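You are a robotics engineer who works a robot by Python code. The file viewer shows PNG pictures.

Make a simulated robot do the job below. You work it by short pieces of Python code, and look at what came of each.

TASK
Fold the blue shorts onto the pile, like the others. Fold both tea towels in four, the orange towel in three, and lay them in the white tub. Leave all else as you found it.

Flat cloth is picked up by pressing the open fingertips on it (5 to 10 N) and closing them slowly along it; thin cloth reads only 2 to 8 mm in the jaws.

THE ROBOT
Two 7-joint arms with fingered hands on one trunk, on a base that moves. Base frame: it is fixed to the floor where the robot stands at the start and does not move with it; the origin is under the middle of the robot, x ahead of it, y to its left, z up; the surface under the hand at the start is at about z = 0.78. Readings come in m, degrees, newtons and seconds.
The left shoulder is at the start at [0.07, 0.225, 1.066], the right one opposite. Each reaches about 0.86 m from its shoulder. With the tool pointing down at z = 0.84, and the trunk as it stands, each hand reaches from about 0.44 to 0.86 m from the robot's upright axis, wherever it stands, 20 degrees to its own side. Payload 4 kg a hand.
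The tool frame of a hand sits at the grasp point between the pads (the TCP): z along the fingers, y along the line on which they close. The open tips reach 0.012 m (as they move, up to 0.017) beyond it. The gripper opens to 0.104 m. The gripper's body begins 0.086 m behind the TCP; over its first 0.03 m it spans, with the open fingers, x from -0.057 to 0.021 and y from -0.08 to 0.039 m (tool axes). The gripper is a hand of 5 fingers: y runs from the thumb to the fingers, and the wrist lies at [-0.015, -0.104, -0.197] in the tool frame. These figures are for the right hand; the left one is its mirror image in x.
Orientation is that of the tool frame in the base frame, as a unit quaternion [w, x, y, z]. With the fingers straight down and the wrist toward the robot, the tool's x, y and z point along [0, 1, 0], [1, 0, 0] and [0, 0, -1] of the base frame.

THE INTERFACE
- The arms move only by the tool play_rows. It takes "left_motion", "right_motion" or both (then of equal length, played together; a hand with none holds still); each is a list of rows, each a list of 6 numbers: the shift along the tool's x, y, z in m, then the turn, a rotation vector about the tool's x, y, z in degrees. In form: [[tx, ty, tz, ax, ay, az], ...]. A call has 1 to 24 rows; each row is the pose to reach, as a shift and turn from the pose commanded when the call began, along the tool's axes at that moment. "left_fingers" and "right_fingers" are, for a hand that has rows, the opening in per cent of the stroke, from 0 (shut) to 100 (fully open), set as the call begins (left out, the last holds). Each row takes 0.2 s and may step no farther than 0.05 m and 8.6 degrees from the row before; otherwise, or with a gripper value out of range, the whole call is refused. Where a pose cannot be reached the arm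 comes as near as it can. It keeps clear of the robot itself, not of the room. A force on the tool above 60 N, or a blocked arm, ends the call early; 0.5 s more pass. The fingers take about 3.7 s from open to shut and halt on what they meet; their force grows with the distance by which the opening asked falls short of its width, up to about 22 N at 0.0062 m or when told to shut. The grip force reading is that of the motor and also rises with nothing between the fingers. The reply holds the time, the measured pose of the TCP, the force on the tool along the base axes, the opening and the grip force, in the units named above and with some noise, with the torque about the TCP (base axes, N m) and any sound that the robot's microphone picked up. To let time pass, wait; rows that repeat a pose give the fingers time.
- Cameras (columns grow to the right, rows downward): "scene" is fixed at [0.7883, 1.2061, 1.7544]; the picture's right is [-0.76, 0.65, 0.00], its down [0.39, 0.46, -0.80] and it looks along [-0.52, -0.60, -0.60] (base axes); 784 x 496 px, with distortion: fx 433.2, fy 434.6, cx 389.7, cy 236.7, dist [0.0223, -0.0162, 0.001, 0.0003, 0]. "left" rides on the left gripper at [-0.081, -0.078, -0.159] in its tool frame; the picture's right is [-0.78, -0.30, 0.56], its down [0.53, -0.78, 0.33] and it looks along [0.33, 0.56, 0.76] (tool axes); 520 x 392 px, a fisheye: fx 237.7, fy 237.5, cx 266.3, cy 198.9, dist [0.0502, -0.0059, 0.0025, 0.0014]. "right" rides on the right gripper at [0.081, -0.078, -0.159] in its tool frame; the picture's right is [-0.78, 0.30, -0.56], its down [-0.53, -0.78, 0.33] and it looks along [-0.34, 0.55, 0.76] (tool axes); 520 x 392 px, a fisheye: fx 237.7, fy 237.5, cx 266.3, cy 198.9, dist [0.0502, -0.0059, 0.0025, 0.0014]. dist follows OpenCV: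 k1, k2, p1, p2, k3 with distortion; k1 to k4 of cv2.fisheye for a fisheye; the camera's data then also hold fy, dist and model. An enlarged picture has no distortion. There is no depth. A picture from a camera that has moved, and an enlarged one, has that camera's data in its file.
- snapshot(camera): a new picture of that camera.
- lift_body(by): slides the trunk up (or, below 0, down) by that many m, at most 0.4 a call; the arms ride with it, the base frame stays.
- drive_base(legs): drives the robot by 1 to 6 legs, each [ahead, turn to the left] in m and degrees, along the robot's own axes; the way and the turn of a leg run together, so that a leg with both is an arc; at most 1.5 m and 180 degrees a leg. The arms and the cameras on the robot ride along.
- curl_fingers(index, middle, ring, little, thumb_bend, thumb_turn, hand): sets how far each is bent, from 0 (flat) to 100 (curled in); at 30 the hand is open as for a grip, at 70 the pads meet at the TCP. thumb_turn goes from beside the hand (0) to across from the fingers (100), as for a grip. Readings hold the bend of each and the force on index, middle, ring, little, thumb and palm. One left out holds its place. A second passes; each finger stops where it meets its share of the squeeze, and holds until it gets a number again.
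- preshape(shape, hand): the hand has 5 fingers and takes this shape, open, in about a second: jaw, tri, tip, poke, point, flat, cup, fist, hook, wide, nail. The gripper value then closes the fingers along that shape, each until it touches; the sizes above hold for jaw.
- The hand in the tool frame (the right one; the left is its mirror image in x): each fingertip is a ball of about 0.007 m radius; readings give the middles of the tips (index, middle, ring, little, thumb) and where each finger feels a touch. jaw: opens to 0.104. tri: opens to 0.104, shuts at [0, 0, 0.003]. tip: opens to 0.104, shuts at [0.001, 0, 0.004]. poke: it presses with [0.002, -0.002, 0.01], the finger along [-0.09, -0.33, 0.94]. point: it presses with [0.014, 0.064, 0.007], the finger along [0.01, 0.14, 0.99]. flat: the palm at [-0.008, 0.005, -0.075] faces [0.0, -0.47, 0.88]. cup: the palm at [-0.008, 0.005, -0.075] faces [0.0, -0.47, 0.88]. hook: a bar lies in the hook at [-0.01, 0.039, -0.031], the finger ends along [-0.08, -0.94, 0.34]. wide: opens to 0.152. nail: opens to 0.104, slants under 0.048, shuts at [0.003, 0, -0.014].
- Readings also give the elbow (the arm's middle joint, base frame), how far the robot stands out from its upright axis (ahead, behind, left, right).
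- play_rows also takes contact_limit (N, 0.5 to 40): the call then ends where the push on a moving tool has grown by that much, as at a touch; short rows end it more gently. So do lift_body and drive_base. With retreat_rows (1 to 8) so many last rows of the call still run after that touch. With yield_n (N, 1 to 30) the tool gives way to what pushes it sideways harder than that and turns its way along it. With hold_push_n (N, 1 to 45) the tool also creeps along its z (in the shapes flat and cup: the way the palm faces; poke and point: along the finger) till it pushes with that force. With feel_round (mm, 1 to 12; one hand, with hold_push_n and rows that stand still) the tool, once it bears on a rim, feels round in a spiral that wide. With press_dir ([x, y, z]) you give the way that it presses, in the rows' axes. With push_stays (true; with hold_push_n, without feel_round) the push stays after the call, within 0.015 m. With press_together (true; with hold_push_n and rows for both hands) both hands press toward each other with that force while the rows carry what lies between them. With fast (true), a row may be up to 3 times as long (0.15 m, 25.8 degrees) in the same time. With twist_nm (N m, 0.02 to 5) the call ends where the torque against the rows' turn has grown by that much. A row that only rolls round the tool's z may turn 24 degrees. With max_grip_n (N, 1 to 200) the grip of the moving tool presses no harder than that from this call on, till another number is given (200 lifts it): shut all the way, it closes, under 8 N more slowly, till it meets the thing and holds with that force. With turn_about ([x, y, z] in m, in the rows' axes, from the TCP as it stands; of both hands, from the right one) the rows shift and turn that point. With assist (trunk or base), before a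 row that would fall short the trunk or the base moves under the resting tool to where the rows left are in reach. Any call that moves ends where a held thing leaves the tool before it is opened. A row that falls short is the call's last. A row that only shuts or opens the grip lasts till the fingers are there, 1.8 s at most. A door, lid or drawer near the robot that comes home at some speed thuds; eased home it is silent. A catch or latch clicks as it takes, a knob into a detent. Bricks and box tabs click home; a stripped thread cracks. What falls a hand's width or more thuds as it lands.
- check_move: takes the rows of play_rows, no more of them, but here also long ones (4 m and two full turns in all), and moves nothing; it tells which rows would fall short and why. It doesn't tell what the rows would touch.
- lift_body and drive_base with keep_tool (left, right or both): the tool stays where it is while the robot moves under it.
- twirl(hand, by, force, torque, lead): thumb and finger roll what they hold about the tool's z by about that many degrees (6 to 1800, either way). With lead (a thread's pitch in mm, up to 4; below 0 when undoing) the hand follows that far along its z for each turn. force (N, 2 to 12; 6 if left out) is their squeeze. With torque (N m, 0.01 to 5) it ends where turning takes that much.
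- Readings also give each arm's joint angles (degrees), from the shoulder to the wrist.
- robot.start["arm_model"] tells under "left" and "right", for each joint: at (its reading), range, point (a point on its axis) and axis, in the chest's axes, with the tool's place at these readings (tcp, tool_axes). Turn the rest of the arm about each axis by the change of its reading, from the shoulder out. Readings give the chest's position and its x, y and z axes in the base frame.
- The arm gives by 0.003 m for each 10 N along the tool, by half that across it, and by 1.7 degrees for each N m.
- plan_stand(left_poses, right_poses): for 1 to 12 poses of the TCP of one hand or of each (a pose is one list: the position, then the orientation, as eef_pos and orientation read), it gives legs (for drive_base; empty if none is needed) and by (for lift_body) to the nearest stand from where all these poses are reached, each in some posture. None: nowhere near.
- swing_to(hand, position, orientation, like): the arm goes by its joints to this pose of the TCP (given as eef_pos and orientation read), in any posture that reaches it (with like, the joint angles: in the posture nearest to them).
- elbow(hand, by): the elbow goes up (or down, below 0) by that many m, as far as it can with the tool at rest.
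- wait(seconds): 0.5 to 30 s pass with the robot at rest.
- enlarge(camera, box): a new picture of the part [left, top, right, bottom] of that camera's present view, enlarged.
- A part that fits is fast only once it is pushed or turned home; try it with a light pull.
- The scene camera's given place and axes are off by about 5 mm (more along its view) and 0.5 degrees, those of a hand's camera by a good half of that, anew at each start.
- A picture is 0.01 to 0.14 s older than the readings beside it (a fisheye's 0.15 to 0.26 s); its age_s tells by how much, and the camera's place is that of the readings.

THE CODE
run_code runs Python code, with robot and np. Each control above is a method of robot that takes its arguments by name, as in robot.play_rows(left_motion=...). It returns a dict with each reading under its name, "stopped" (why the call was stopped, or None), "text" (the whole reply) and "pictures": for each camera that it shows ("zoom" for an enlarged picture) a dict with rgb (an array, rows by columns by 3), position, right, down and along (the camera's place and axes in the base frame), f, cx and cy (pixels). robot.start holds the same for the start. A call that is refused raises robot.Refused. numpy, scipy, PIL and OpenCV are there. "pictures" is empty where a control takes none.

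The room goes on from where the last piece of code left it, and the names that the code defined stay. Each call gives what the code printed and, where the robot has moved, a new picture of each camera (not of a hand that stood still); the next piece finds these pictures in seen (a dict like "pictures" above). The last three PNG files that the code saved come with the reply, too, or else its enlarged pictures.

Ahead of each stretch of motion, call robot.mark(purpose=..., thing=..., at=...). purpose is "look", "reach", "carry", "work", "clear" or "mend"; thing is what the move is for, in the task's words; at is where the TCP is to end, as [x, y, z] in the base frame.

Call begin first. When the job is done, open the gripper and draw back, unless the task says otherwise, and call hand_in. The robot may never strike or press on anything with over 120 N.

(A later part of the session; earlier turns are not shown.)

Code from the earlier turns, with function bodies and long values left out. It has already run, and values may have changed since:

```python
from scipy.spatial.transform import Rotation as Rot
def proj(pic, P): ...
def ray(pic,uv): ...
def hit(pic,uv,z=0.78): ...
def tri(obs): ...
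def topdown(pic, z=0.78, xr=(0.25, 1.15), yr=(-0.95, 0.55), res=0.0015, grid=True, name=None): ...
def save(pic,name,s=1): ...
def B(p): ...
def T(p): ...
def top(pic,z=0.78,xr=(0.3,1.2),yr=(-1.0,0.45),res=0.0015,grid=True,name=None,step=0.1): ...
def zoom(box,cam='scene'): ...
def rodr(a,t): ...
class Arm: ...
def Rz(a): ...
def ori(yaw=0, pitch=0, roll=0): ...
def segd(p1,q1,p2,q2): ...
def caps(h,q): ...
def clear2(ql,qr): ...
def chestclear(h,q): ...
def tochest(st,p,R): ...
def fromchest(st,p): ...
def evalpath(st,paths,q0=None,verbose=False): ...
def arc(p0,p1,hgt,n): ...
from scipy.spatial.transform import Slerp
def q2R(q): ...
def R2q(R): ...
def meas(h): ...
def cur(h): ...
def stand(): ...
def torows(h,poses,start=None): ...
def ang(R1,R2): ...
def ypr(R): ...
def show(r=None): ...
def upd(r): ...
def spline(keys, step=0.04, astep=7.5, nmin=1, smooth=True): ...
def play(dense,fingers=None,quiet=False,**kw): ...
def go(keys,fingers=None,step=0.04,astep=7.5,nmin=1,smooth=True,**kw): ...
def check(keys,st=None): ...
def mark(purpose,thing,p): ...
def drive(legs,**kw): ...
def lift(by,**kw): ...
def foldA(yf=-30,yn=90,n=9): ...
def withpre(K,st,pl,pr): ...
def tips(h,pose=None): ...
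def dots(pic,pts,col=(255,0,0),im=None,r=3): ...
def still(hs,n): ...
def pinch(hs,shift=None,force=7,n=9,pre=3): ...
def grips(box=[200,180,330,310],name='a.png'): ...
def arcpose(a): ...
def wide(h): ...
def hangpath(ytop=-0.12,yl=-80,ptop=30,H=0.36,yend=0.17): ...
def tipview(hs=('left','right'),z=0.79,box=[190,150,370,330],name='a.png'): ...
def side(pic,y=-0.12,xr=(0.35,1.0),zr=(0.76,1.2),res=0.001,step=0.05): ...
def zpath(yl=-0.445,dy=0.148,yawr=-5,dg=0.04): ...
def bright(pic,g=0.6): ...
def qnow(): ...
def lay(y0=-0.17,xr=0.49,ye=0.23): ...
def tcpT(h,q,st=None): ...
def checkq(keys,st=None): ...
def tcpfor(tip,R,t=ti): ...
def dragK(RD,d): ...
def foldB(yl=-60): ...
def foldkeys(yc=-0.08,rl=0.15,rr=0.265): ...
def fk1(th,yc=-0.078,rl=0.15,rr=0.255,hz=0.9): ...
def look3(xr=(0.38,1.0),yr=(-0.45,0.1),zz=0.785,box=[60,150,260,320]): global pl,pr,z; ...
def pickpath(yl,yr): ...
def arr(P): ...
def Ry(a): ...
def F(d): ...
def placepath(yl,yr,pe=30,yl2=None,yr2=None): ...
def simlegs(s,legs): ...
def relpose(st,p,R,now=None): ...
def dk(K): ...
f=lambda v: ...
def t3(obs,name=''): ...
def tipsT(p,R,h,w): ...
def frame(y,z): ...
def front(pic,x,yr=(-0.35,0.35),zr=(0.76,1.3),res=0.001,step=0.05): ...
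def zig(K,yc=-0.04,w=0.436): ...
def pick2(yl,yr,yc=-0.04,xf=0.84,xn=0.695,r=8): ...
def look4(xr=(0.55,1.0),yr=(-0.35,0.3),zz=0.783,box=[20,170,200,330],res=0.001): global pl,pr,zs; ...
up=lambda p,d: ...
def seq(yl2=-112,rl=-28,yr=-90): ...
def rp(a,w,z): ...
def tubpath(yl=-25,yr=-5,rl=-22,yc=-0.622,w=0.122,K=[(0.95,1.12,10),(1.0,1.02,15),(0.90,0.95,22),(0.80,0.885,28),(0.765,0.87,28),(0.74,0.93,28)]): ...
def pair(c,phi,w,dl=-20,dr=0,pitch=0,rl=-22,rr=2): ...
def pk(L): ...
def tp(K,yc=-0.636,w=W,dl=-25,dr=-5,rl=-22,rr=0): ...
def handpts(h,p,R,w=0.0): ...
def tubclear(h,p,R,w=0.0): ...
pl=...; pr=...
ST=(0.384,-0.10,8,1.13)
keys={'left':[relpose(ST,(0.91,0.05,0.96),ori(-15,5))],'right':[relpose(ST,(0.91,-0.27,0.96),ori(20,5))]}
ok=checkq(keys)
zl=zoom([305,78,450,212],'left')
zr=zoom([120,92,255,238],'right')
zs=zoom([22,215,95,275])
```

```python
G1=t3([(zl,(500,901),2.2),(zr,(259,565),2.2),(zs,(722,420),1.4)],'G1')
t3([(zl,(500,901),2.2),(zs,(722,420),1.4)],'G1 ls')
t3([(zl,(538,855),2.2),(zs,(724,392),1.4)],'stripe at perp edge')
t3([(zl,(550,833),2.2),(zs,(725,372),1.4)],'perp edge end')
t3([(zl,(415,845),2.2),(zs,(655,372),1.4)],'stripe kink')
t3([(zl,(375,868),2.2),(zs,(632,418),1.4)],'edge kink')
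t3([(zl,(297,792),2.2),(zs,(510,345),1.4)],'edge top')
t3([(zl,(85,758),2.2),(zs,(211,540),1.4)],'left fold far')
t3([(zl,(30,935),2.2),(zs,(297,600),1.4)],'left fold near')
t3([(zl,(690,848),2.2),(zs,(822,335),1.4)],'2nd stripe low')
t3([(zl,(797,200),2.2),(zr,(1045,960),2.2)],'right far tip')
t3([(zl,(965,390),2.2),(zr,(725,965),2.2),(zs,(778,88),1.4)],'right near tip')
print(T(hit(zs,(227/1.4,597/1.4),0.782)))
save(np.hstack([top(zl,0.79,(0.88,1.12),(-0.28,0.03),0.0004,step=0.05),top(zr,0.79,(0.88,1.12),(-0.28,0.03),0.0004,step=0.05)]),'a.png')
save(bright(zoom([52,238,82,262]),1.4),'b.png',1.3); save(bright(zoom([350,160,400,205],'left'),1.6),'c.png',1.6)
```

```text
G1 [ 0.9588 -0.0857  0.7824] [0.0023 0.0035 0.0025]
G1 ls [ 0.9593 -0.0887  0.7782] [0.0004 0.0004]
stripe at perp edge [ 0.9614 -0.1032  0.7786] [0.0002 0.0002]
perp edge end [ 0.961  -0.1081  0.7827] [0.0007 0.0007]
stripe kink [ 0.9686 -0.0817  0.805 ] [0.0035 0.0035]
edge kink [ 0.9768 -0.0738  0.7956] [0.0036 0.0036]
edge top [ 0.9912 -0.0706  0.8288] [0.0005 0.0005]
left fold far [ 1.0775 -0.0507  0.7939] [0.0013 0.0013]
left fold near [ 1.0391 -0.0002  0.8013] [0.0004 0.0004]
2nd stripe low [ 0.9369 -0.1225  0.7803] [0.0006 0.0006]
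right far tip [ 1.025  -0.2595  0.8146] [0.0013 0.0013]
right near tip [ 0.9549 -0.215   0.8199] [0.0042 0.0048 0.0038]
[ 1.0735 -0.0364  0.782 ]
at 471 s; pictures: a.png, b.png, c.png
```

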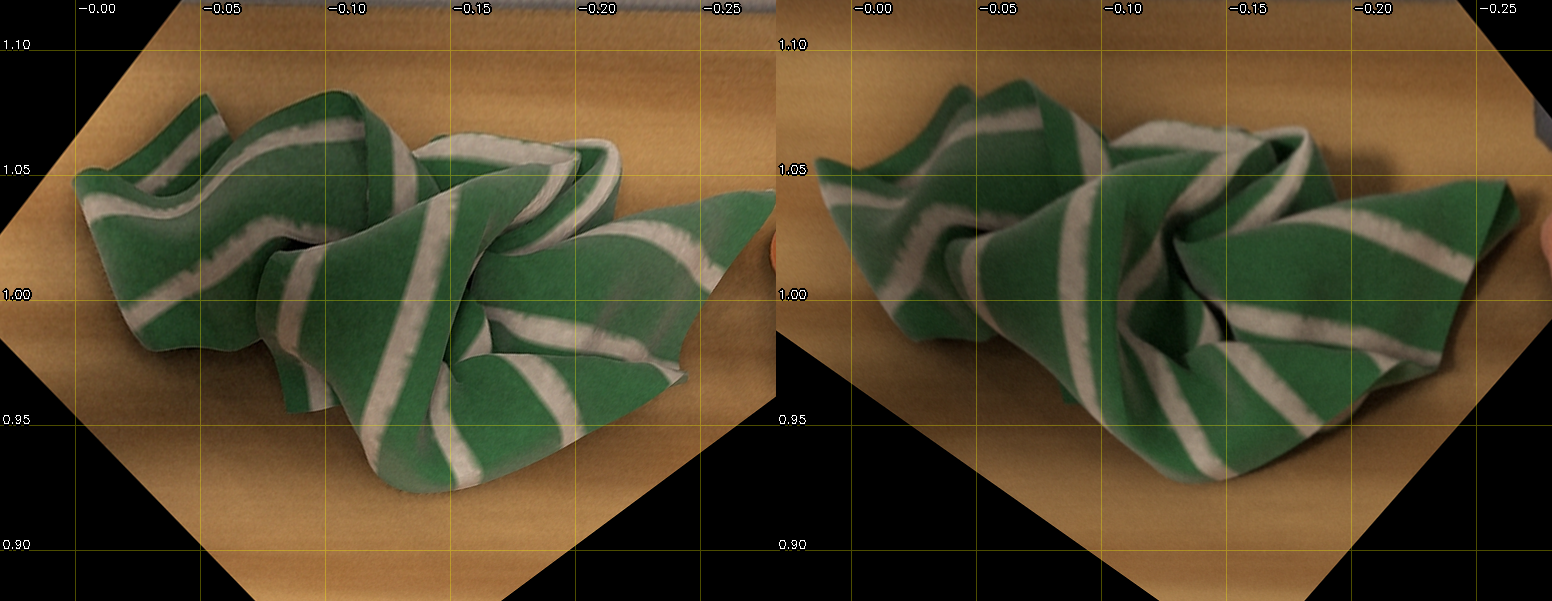

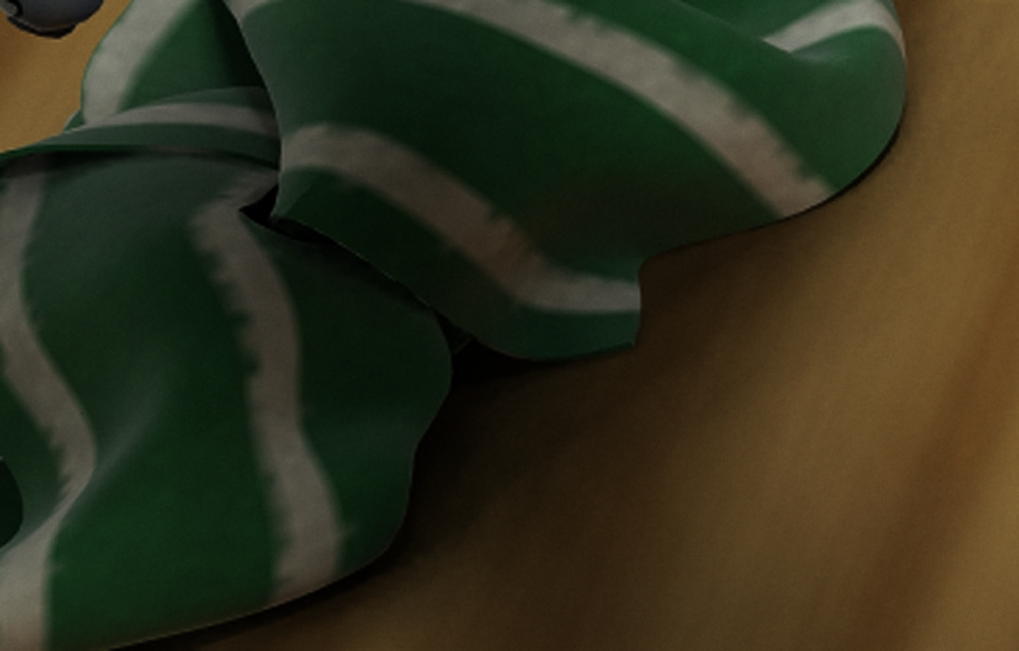

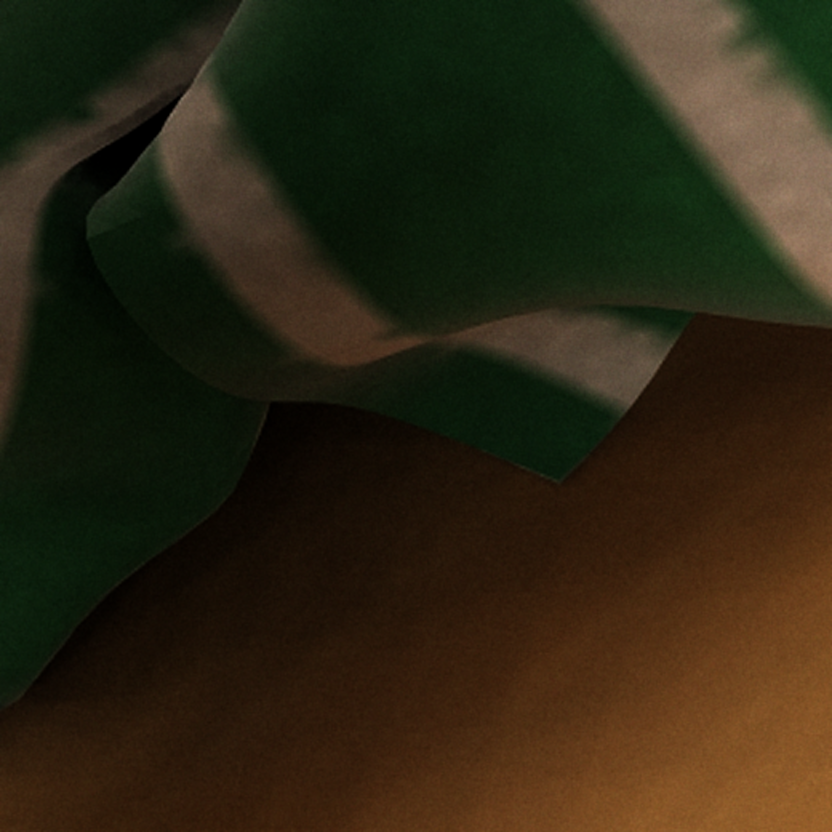

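```python
pP=np.array([1.002,-0.086,0.821]); RP=ori(38,8)
keys={'right':[((0.975,-0.14,0.91),ori(32,8)),(pP+[-0.004,-0.003,0.035],RP),(pP,RP)],'left':[((0.90,0.08,0.95),ori(-25,12)),((0.895,0.10,0.94),ori(-35,18)),((0.89,0.10,0.93),ori(-40,22))]}
ok=checkq(keys); print(ok)
if ok[0]:
    go(keys,step=0.025,quiet=True)
    a=zoom([190,170,330,310],'right')
    play(still(['right'],6),fingers={'right':0})
    save(np.hstack([bright(a,1.5),bright(zoom([190,170,330,310],'right'),1.5)]),'a.png',1.5)
    go({'right':[((0.985,-0.095,0.87),ori(38,8)),((0.96,-0.105,0.925),ori(38,8))]},step=0.025)
    zl=zoom([260,60,460,260],'left'); zs=zoom([25,185,115,275]); zr=zoom([130,170,330,370],'right')
    save(np.hstack([bright(zl,1.3),bright(zr,1.5)]),'b.png',1.6); save(zs,'c.png',1.3)
```

```text
(True, '')
left p [0.8907 0.101  0.9287] ypr [-40.3  22.1   0.3] F [ 2.6  0.2 -1.1] w 0.0343 gf 0.0 ff [0.1, 0.1, 0.1, 0.0, 0.1, 0.0] q [85, 63, -95, 118, 68, -25, 18] elb [0.55 0.44 1.11]
right p [ 1.0018 -0.0859  0.8213] ypr [38.1  8.2 -0.2] F [ 0.7 -0.6  0.6] w 0.0 gf 22.0 ff [0.1, 0.0, 0.1, 0.0, 0.0, 0.0] q [78, 36, -96, 95, 47, -42, 48] elb [ 0.78 -0.45  1.07]
stand [ 0.384 -0.1    8.019  1.128] t 477.7
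left p [0.8907 0.1002 0.9289] ypr [-40.3  22.1   0.3] F [ 2.1 -0.4  0.2] w 0.0343 gf 0.1 ff [0.1, 0.0, 0.1, 0.1, 0.0, 0.1] q [85, 63, -94, 118, 67, -25, 19] elb [0.55 0.44 1.11]
right p [ 0.9606 -0.1045  0.9251] ypr [38.1  8.2 -0.2] F [-0.7 -0.8  0.1] w 0.0 gf 22.3 ff [0.0, 0.1, 0.0, 0.0, 0.0, 0.0] q [89, 44, -92, 110, 56, -53, 48] elb [ 0.76 -0.49  1.12]
stand [ 0.384 -0.1    8.019  1.128] t 479.3
at 480 s; pictures: scene, right, left, a.png, b.png, c.png
```

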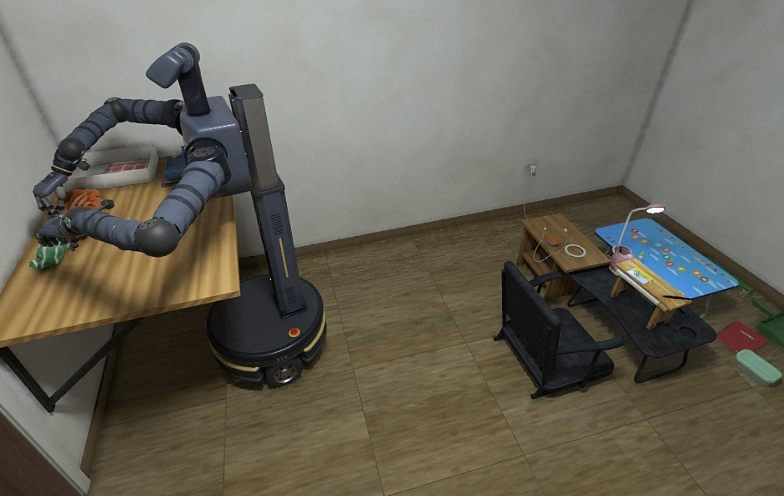

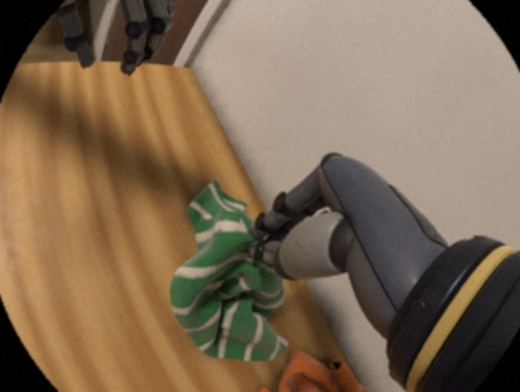

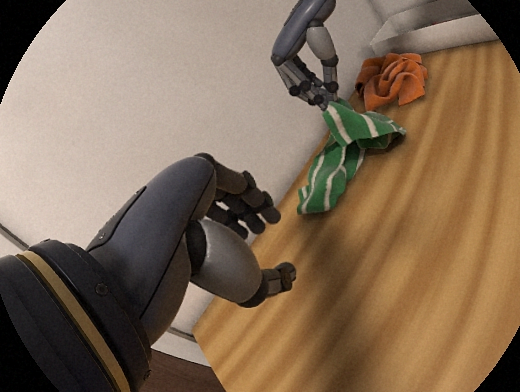

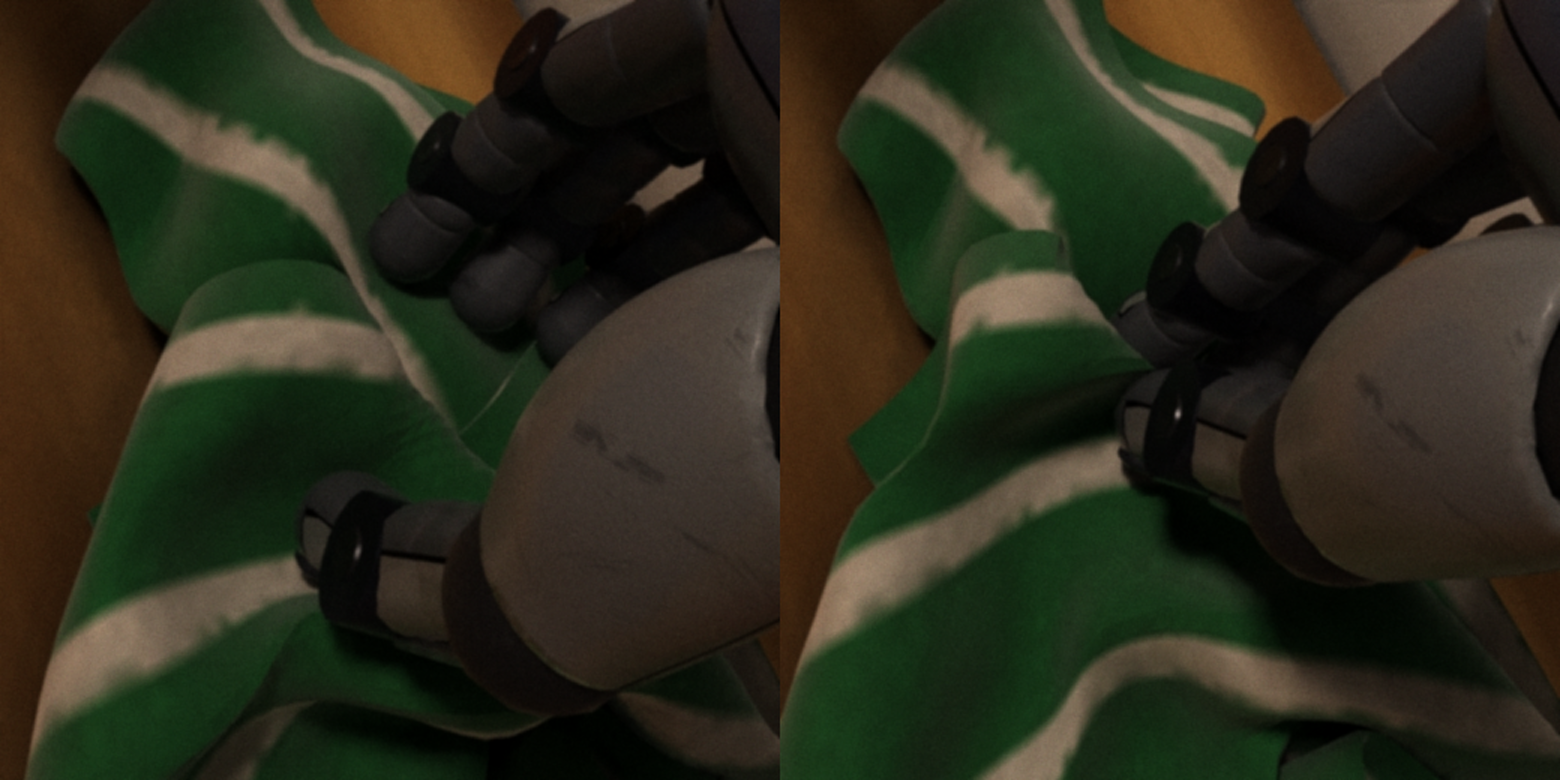

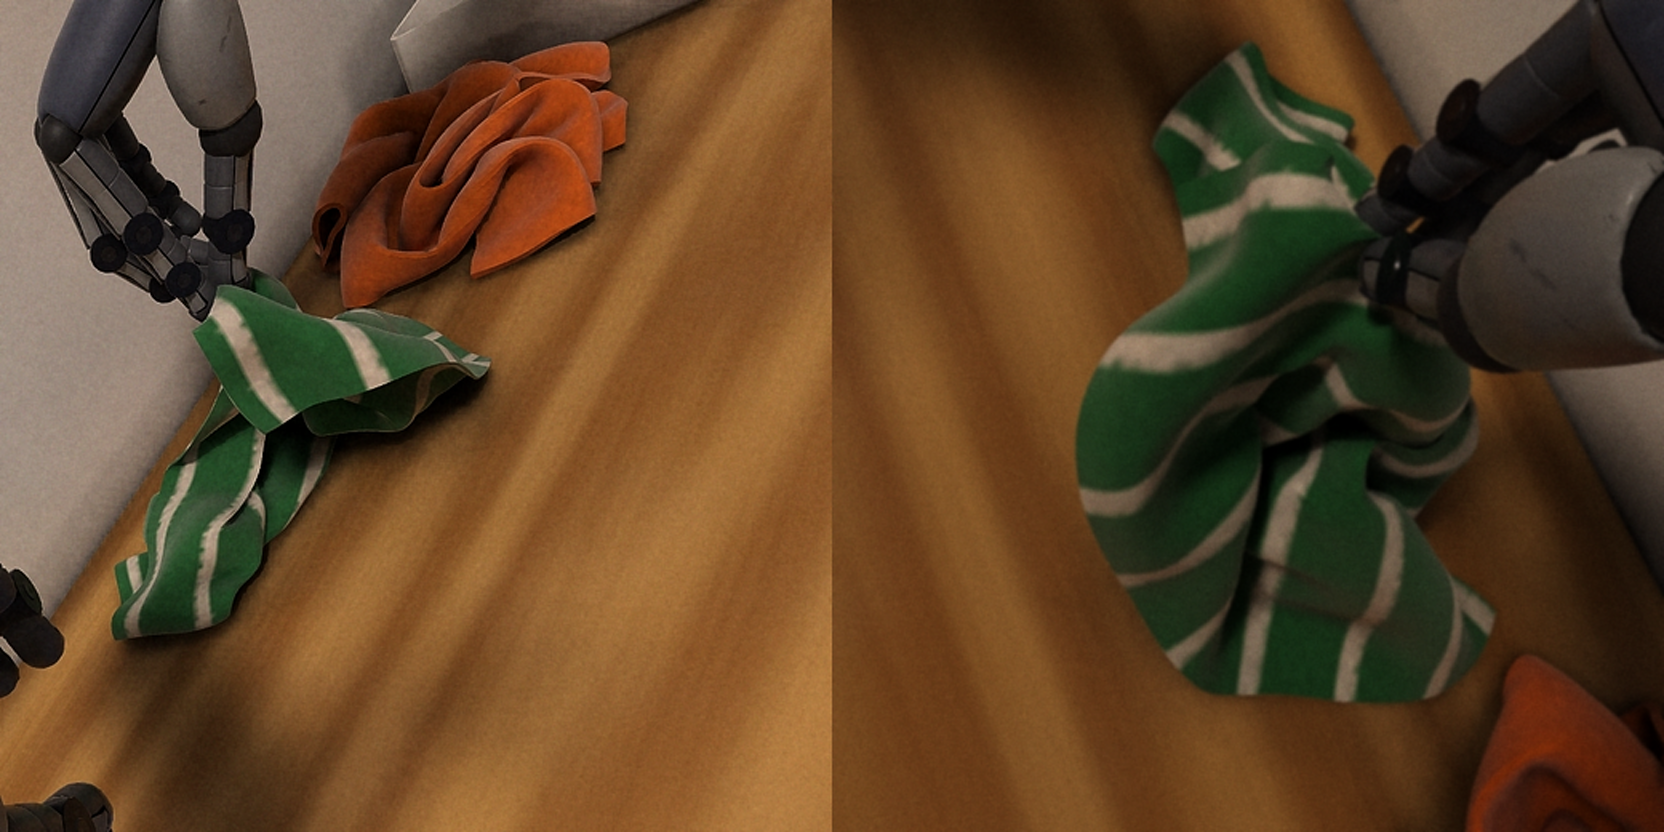

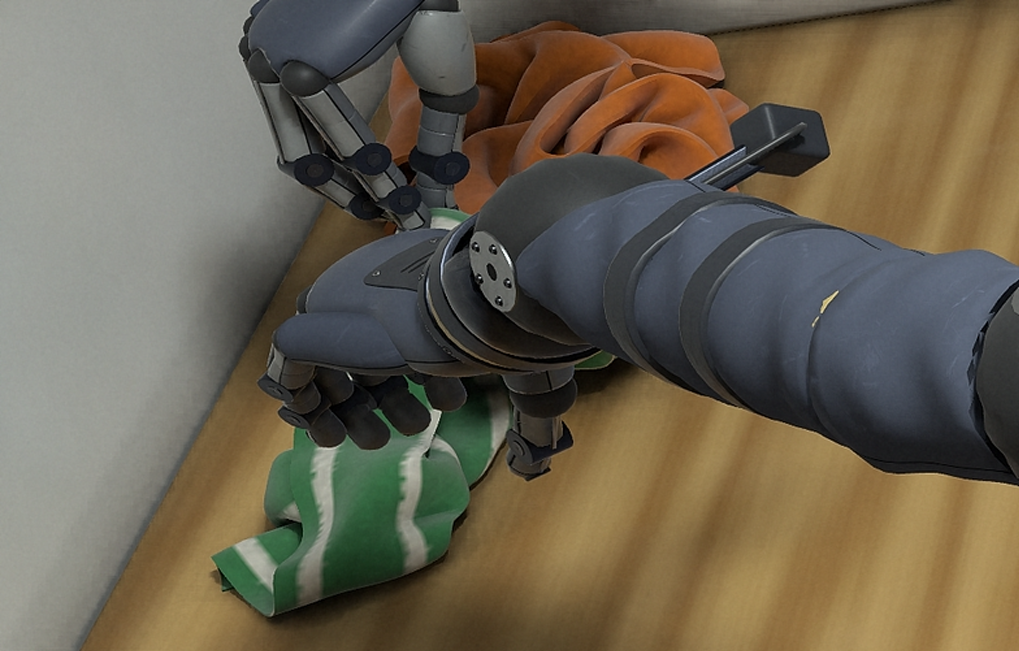

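```python
zl=zoom([315,95,385,165],'left'); zr=zoom([160,195,260,295],'right')
save(np.hstack([bright(zl,1.3),bright(zr,1.6)]),'b.png',1.6)
print(T(zl['position']),T(zr['position']))
```

```text
[0.7368 0.1225 1.0467] [ 0.831  -0.1025  1.0713]
at 480 s; pictures: b.png
```

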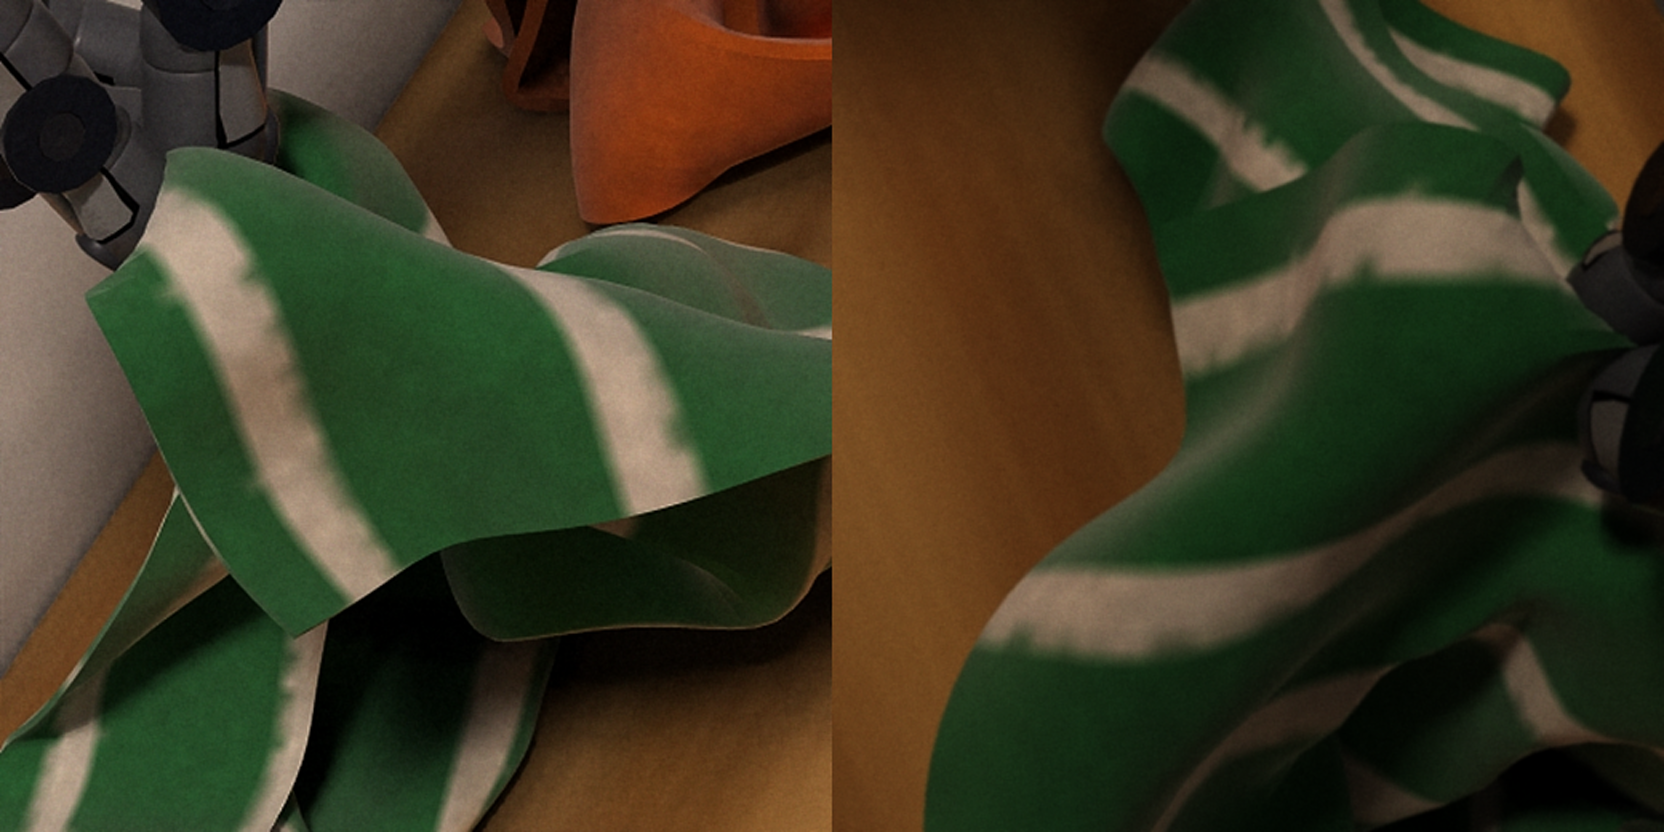

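```python
G1=t3([(zl,(296,636),1.6),(zr,(326,235),1.6)],'G1')
S1=t3([(zl,(370,586),1.6),(zr,(346,338),1.6)],'S1')
S2=t3([(zl,(665,505),1.6),(zr,(165,612),1.6)],'S2')
E1=t3([(zl,(88,297),1.6),(zr,(650,125),1.6)],'E1')
t3([(zl,(205,240),1.6),(zr,(610,240),1.6)],'stripe1 top')
t3([(zl,(100,255),1.6),(zr,(770,290),1.6)],'index ball'); print(tips('right')[0])
e1=(S1-G1)/np.linalg.norm(S1-G1); e2=(E1-G1)/np.linalg.norm(E1-G1); n=np.cross(e1,e2); n/=np.linalg.norm(n); print(e1,e2,n)
```

```text
G1 [ 0.935  -0.0622  0.8778] [0.0012 0.0012]
S1 [ 0.9329 -0.0744  0.8741] [0.0017 0.0017]
S2 [ 0.9046 -0.0934  0.8648] [0.0015 0.0015]
E1 [ 0.9462 -0.0738  0.9267] [0.0019 0.0019]
stripe1 top [ 0.9359 -0.0833  0.9244] [0.0026 0.0026]
index ball [ 0.9591 -0.0936  0.9192] [0.0002 0.0002]
[ 0.9603 -0.0956  0.9204]
[-0.1637 -0.9441 -0.286 ] [ 0.2185 -0.2242  0.9497] [-0.9652  0.0934  0.2442]
at 480 s; pictures: none, as the robot has not moved
```

```python
pR0,RR0=meas('right'); pR1=np.array([0.915,-0.10,1.02]); dyaw=50
G1p=pR1+Rz(dyaw)@(G1-pR0); print(G1p)
RLg=frame(Rz(dyaw)@np.array([-0.97,0.0,0.2]),Rz(dyaw)@np.array([0,-1,-0.1])); print(ypr(RLg),RLg.round(2))
pre=G1p-0.06*RLg[:,2]+[0,0,0.008]
keys={'right':[((0.94,-0.10,0.975),ori(60,6)),(pR1,ori(38+dyaw,5))],'left':[((0.85,0.06,0.97),Slerp([0,1],Rot.from_matrix([meas('left')[1],RLg]))(0.5).as_matrix()),(pre,RLg)]}
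QN=qnow(); D=spline(keys,0.03,7)
print(F(evalpath(stand(),{h:v[1::2]+v[-1:] for h,v in D.items()},verbose=True)))
print(checkq({'left':D['left']+[(G1p+0.012*RLg[:,2],RLg)],'right':D['right']+D['right'][-1:]}))
```

```text
[ 0.8662 -0.0924  0.9727]
[-128.8   11.5   84.2] [[ 0.2  -0.61  0.76]
 [ 0.09 -0.76 -0.64]
 [ 0.97  0.2  -0.1 ]]
0 right [ 87.  45. -87. 109.  63. -53.  36.] 0.0 [ 0.76 -0.49  1.11]
0 left [ 79.  66. -89. 123.  63. -19.  10.] 0.0001 [0.53 0.45 1.1 ]
1 right [ 85.  45. -82. 108.  71. -55.  25.] 0.0 [ 0.76 -0.49  1.11]
1 left [ 75.  69. -87. 126.  59. -12.  -1.] 0.0002 [0.51 0.45 1.09]
2 right [ 84.  44. -78. 107.  78. -57.  15.] 0.0 [ 0.76 -0.49  1.11]
2 left [ 76.  70. -91. 127.  56.  -3. -10.] 0.0002 [0.51 0.45 1.09]
3 right [ 83.  44. -73. 105.  85. -60.   4.] 0.0 [ 0.76 -0.49  1.1 ]
3 left [ 76.  69. -95. 128.  43.   6. -11.] 0.0001 [0.51 0.45 1.09]
4 right [ 81.  43. -69. 102.  91. -63.  -7.] 0.0 [ 0.76 -0.49  1.1 ]
4 left [ 72.  66. -92. 127.  33.  11. -15.] 0.0001 [0.52 0.44 1.08]
5 right [ 81.  41. -66.  99.  97. -68. -16.] 0.0001 [ 0.77 -0.48  1.09]
5 left [ 69.  61. -90. 126.  24.  15. -20.] 0.0001 [0.55 0.43 1.06]
6 right [ 81.  39. -63.  96. 102. -74. -25.] 0.0001 [ 0.77 -0.47  1.09]
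6 left [ 68.  55. -90. 123.  14.  18. -23.] 0.0001 [0.58 0.41 1.05]
7 right [ 80.  39. -62.  96. 102. -74. -25.] 0.0001 [ 0.77 -0.47  1.09]
7 left [ 66.  54. -88. 123.  12.  17. -21.] 0.0001 [0.58 0.41 1.05]
{'err': 0.0002, 'arms': 0.069, 'chest': 0.127, 'margin': 16.0, 'elb_y': -0.49, 'elb_z': 1.05}
(True, '')
at 480 s; pictures: scene
```

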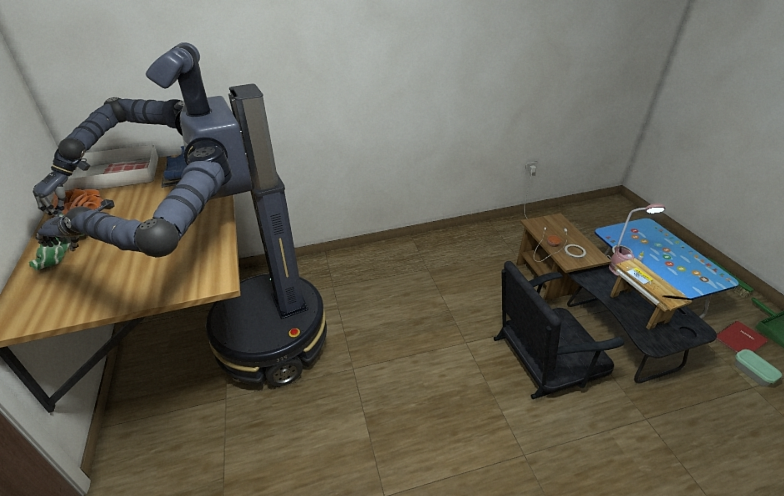

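```python
play(D,fingers={'left':30})
zl=zoom([230,130,400,300],'left'); zr=zoom([120,160,300,340],'right'); zs=zoom([40,160,120,250])
save(np.hstack([bright(zl,1.3),bright(zr,1.5)]),'b.png',1.6); save(zs,'c.png',1.3)
```

```text
left p [ 0.8206 -0.0538  0.9851] ypr [-129.1   11.4   84.1] F [ 1.   3.  -3.4] w 0.0326 gf 0.0 ff [0.0, 0.0, 0.0, 0.0, 0.0, 0.0] q [71, 54, -94, 122, 21, 19, -30] elb [0.58 0.41 1.06]
right p [ 0.9158 -0.1006  1.0196] ypr [87.7  5.2 -0.2] F [ 0.1 -1.   0.2] w 0.0 gf 21.7 ff [0.0, 0.0, 0.1, 0.0, 0.1, 0.1] q [92, 42, -80, 96, 112, -63, -28] elb [ 0.77 -0.48  1.15]
stand [ 0.384 -0.1    8.019  1.131] t 483.5
at 484 s; pictures: scene, right, left, b.png, c.png
```

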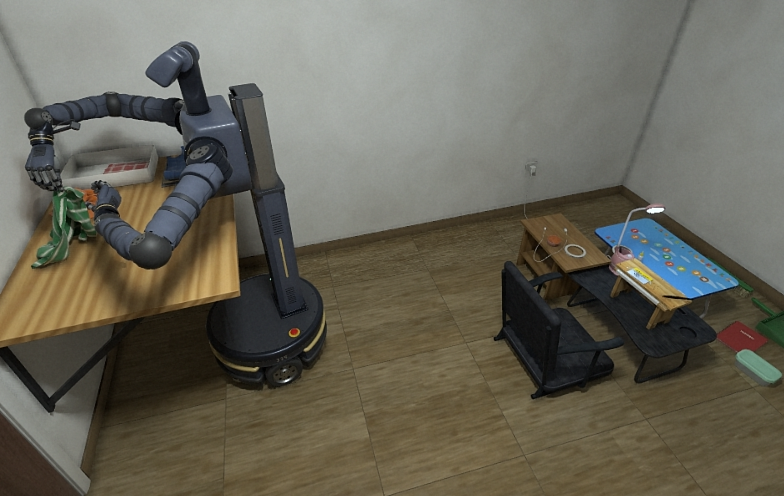

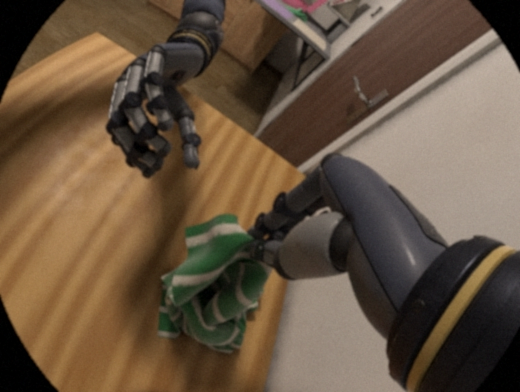

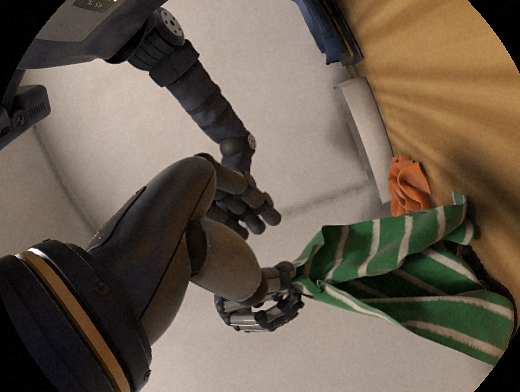

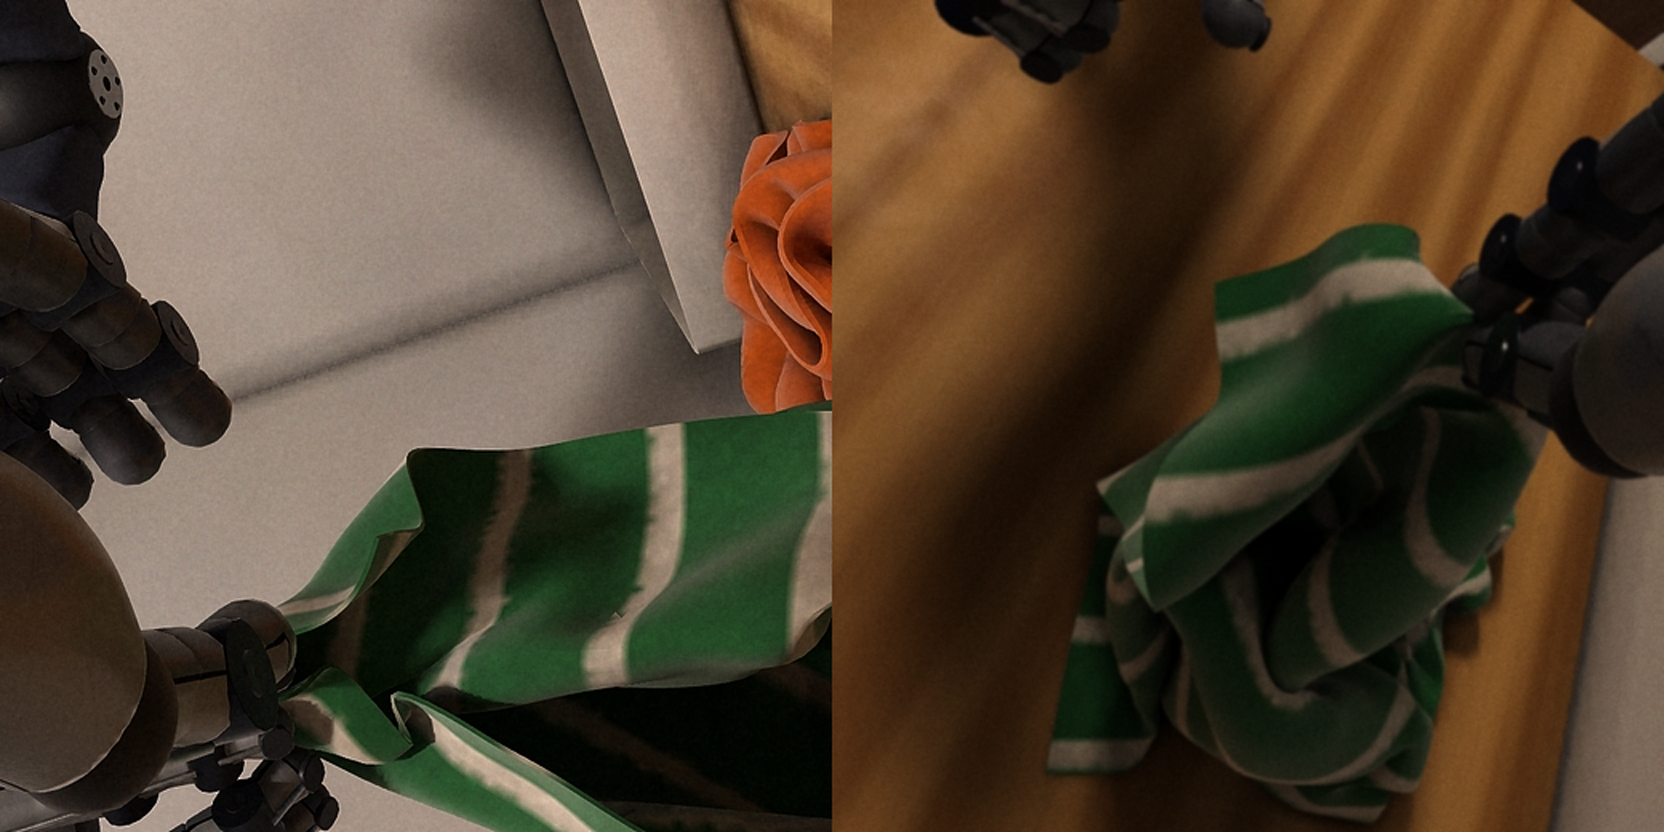

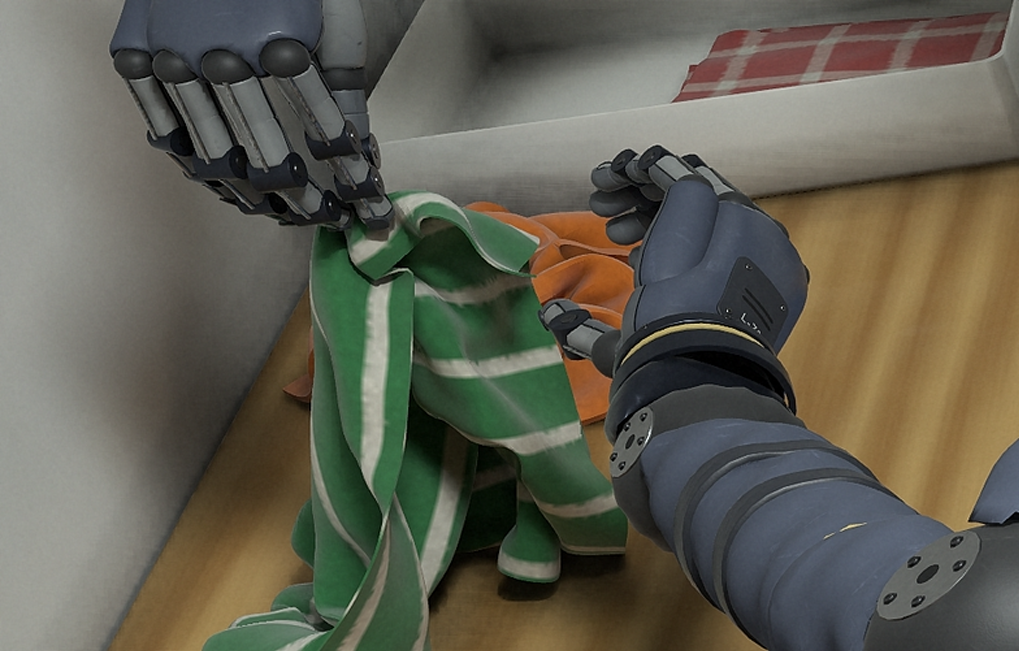

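```python
G1=t3([(zl,(380,537),1.6),(zr,(384,283),1.6)],'G1'); t3([(zl,(380,537),1.6),(zr,(384,283),1.6),(zs,(521,272),1.3)],'G1s')
S1=t3([(zl,(408,532),1.6),(zr,(386,345),1.6)],'S1')
K1=t3([(zl,(410,452),1.6),(zr,(315,470),1.6)],'bend')
E1=t3([(zl,(300,630),1.6),(zr,(540,225),1.6),(zs,(425,218),1.3)],'E1')
t3([(zl,(345,605),1.6),(zr,(480,255),1.6),(zs,(472,240),1.3)],'Emid')
t3([(zl,(262,640),1.6),(zr,(395,20),1.6),(zs,(555,315),1.3)],'left thumb ball'); print(tips('left')[[0,4]])
print(meas('left')[1].round(2))
```

```text
G1 [ 0.8652 -0.0969  0.9632] [0.0005 0.0005]
G1s [ 0.8649 -0.1014  0.9684] [0.0052 0.0019 0.0048]
S1 [ 0.8734 -0.1087  0.9594] [0.0011 0.0011]
bend [ 0.8712 -0.1406  0.9577] [0.0007 0.0007]
E1 [ 0.8849 -0.0939  1.0028] [0.0106 0.0074 0.0074]
Emid [ 0.8777 -0.0967  0.9871] [0.0092 0.0049 0.0082]
left thumb ball [ 0.8361 -0.0393  0.9777] [0.0051 0.0021 0.004 ]
[[ 0.8088 -0.0738  0.9828]
 [ 0.8376 -0.0368  0.9798]]
[[ 0.2  -0.62  0.76]
 [ 0.09 -0.76 -0.64]
 [ 0.98  0.2  -0.1 ]]
at 484 s; pictures: none, as the robot has not moved
```

```python
pG=np.array([0.874,-0.103,0.970])
keys={'left':[(pG-0.03*RLg[:,2],RLg),(pG,RLg)]}
go(keys,step=0.018,quiet=True)
a=np.hstack([bright(zoom([220,180,340,300],'left'),1.4),bright(zoom([150,180,270,300],'right'),1.6)]); save(a,'a.png',1.4)
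play(still(['left'],5),fingers={'left':0})
b=np.hstack([bright(zoom([220,180,340,300],'left'),1.4),bright(zoom([150,180,270,300],'right'),1.6)]); save(b,'b.png',1.4)
```

```text
left p [ 0.874  -0.1028  0.9691] ypr [-128.9   11.5   84.1] F [-0.5  4.5 -3.7] w 0.0 gf 22.0 ff [0.0, 0.0, 0.1, 0.0, 0.0, 0.0] q [70, 41, -93, 110, 21, 18, -29] elb [0.64 0.37 1.04]
right p [ 0.9157 -0.1004  1.0195] ypr [87.7  5.2 -0.2] F [-0.  -1.  -0.2] w 0.0 gf 22.0 ff [0.0, 0.0, 0.0, 0.0, 0.0, 0.0] q [92, 42, -80, 96, 112, -63, -28] elb [ 0.77 -0.48  1.15]
stand [ 0.384 -0.1    8.019  1.131] t 488.6
at 489 s; pictures: scene, left, a.png, b.png
```

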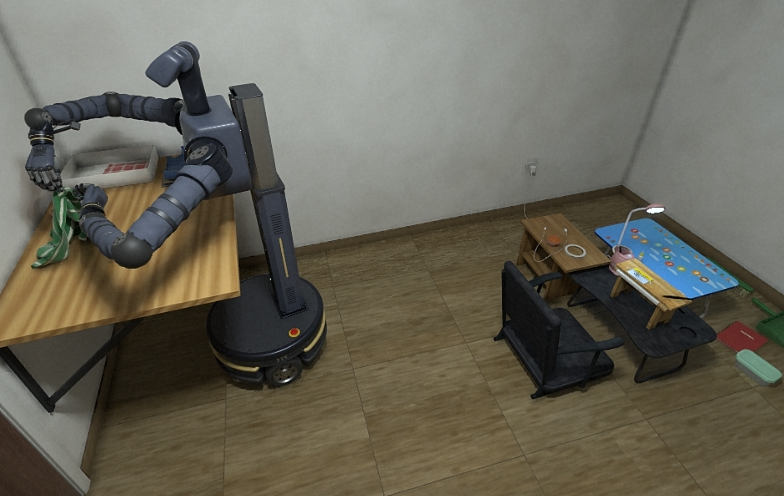

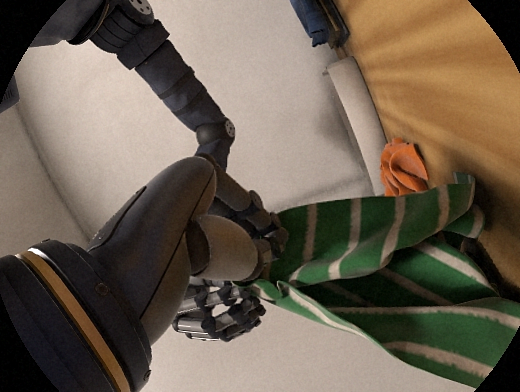

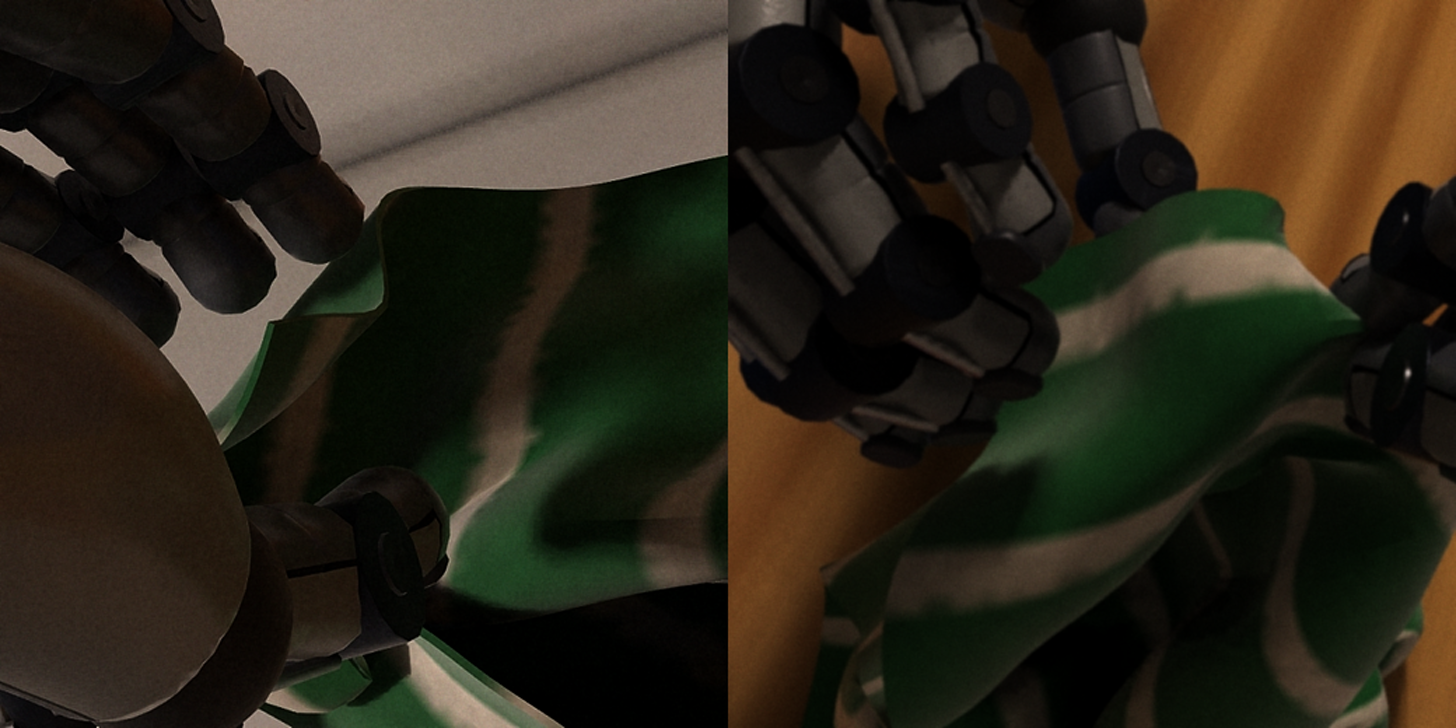

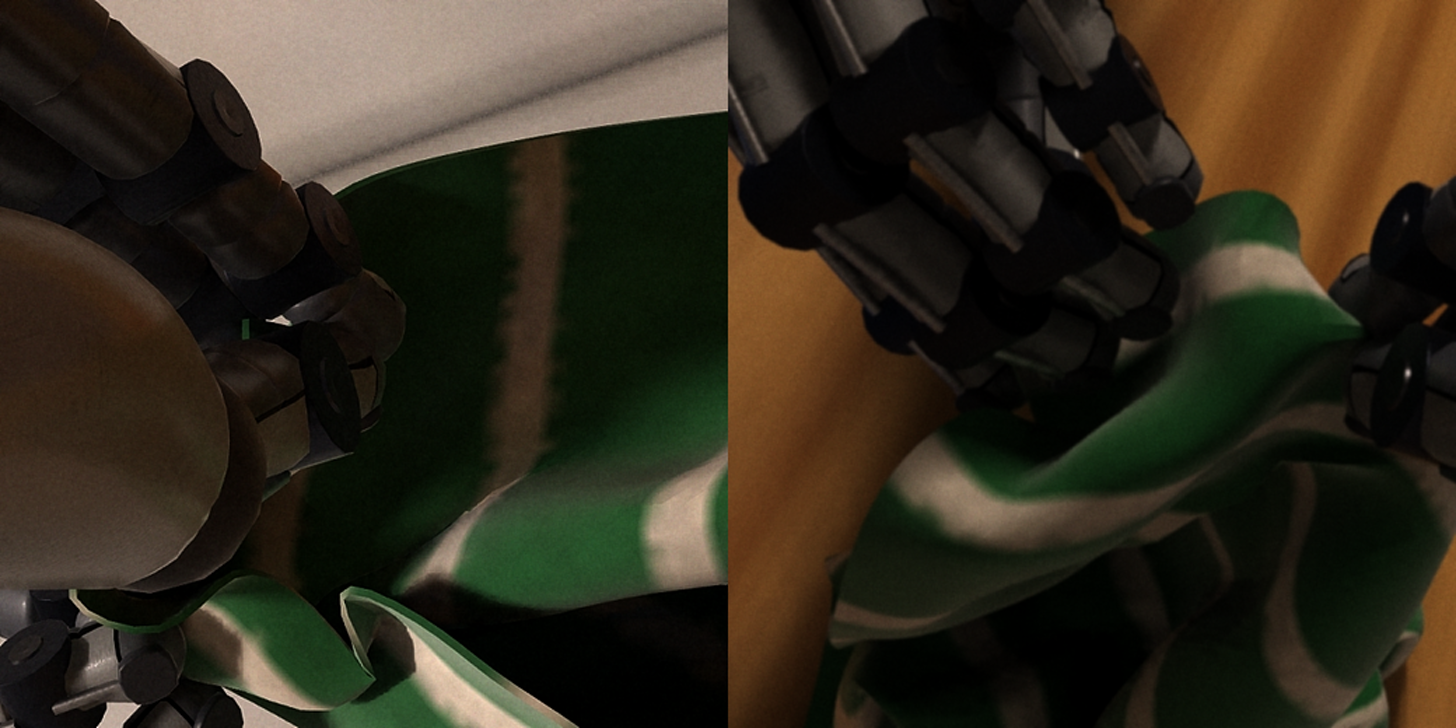

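```python
save(bright(zoom([55,175,100,215]),1.4),'c.png',1.3)
save(np.hstack([bright(zoom([235,205,315,285],'left'),2.2),bright(zoom([170,200,250,280],'right'),2.4)]),'b.png',1.6)
```

```text
at 489 s; pictures: c.png, b.png
```

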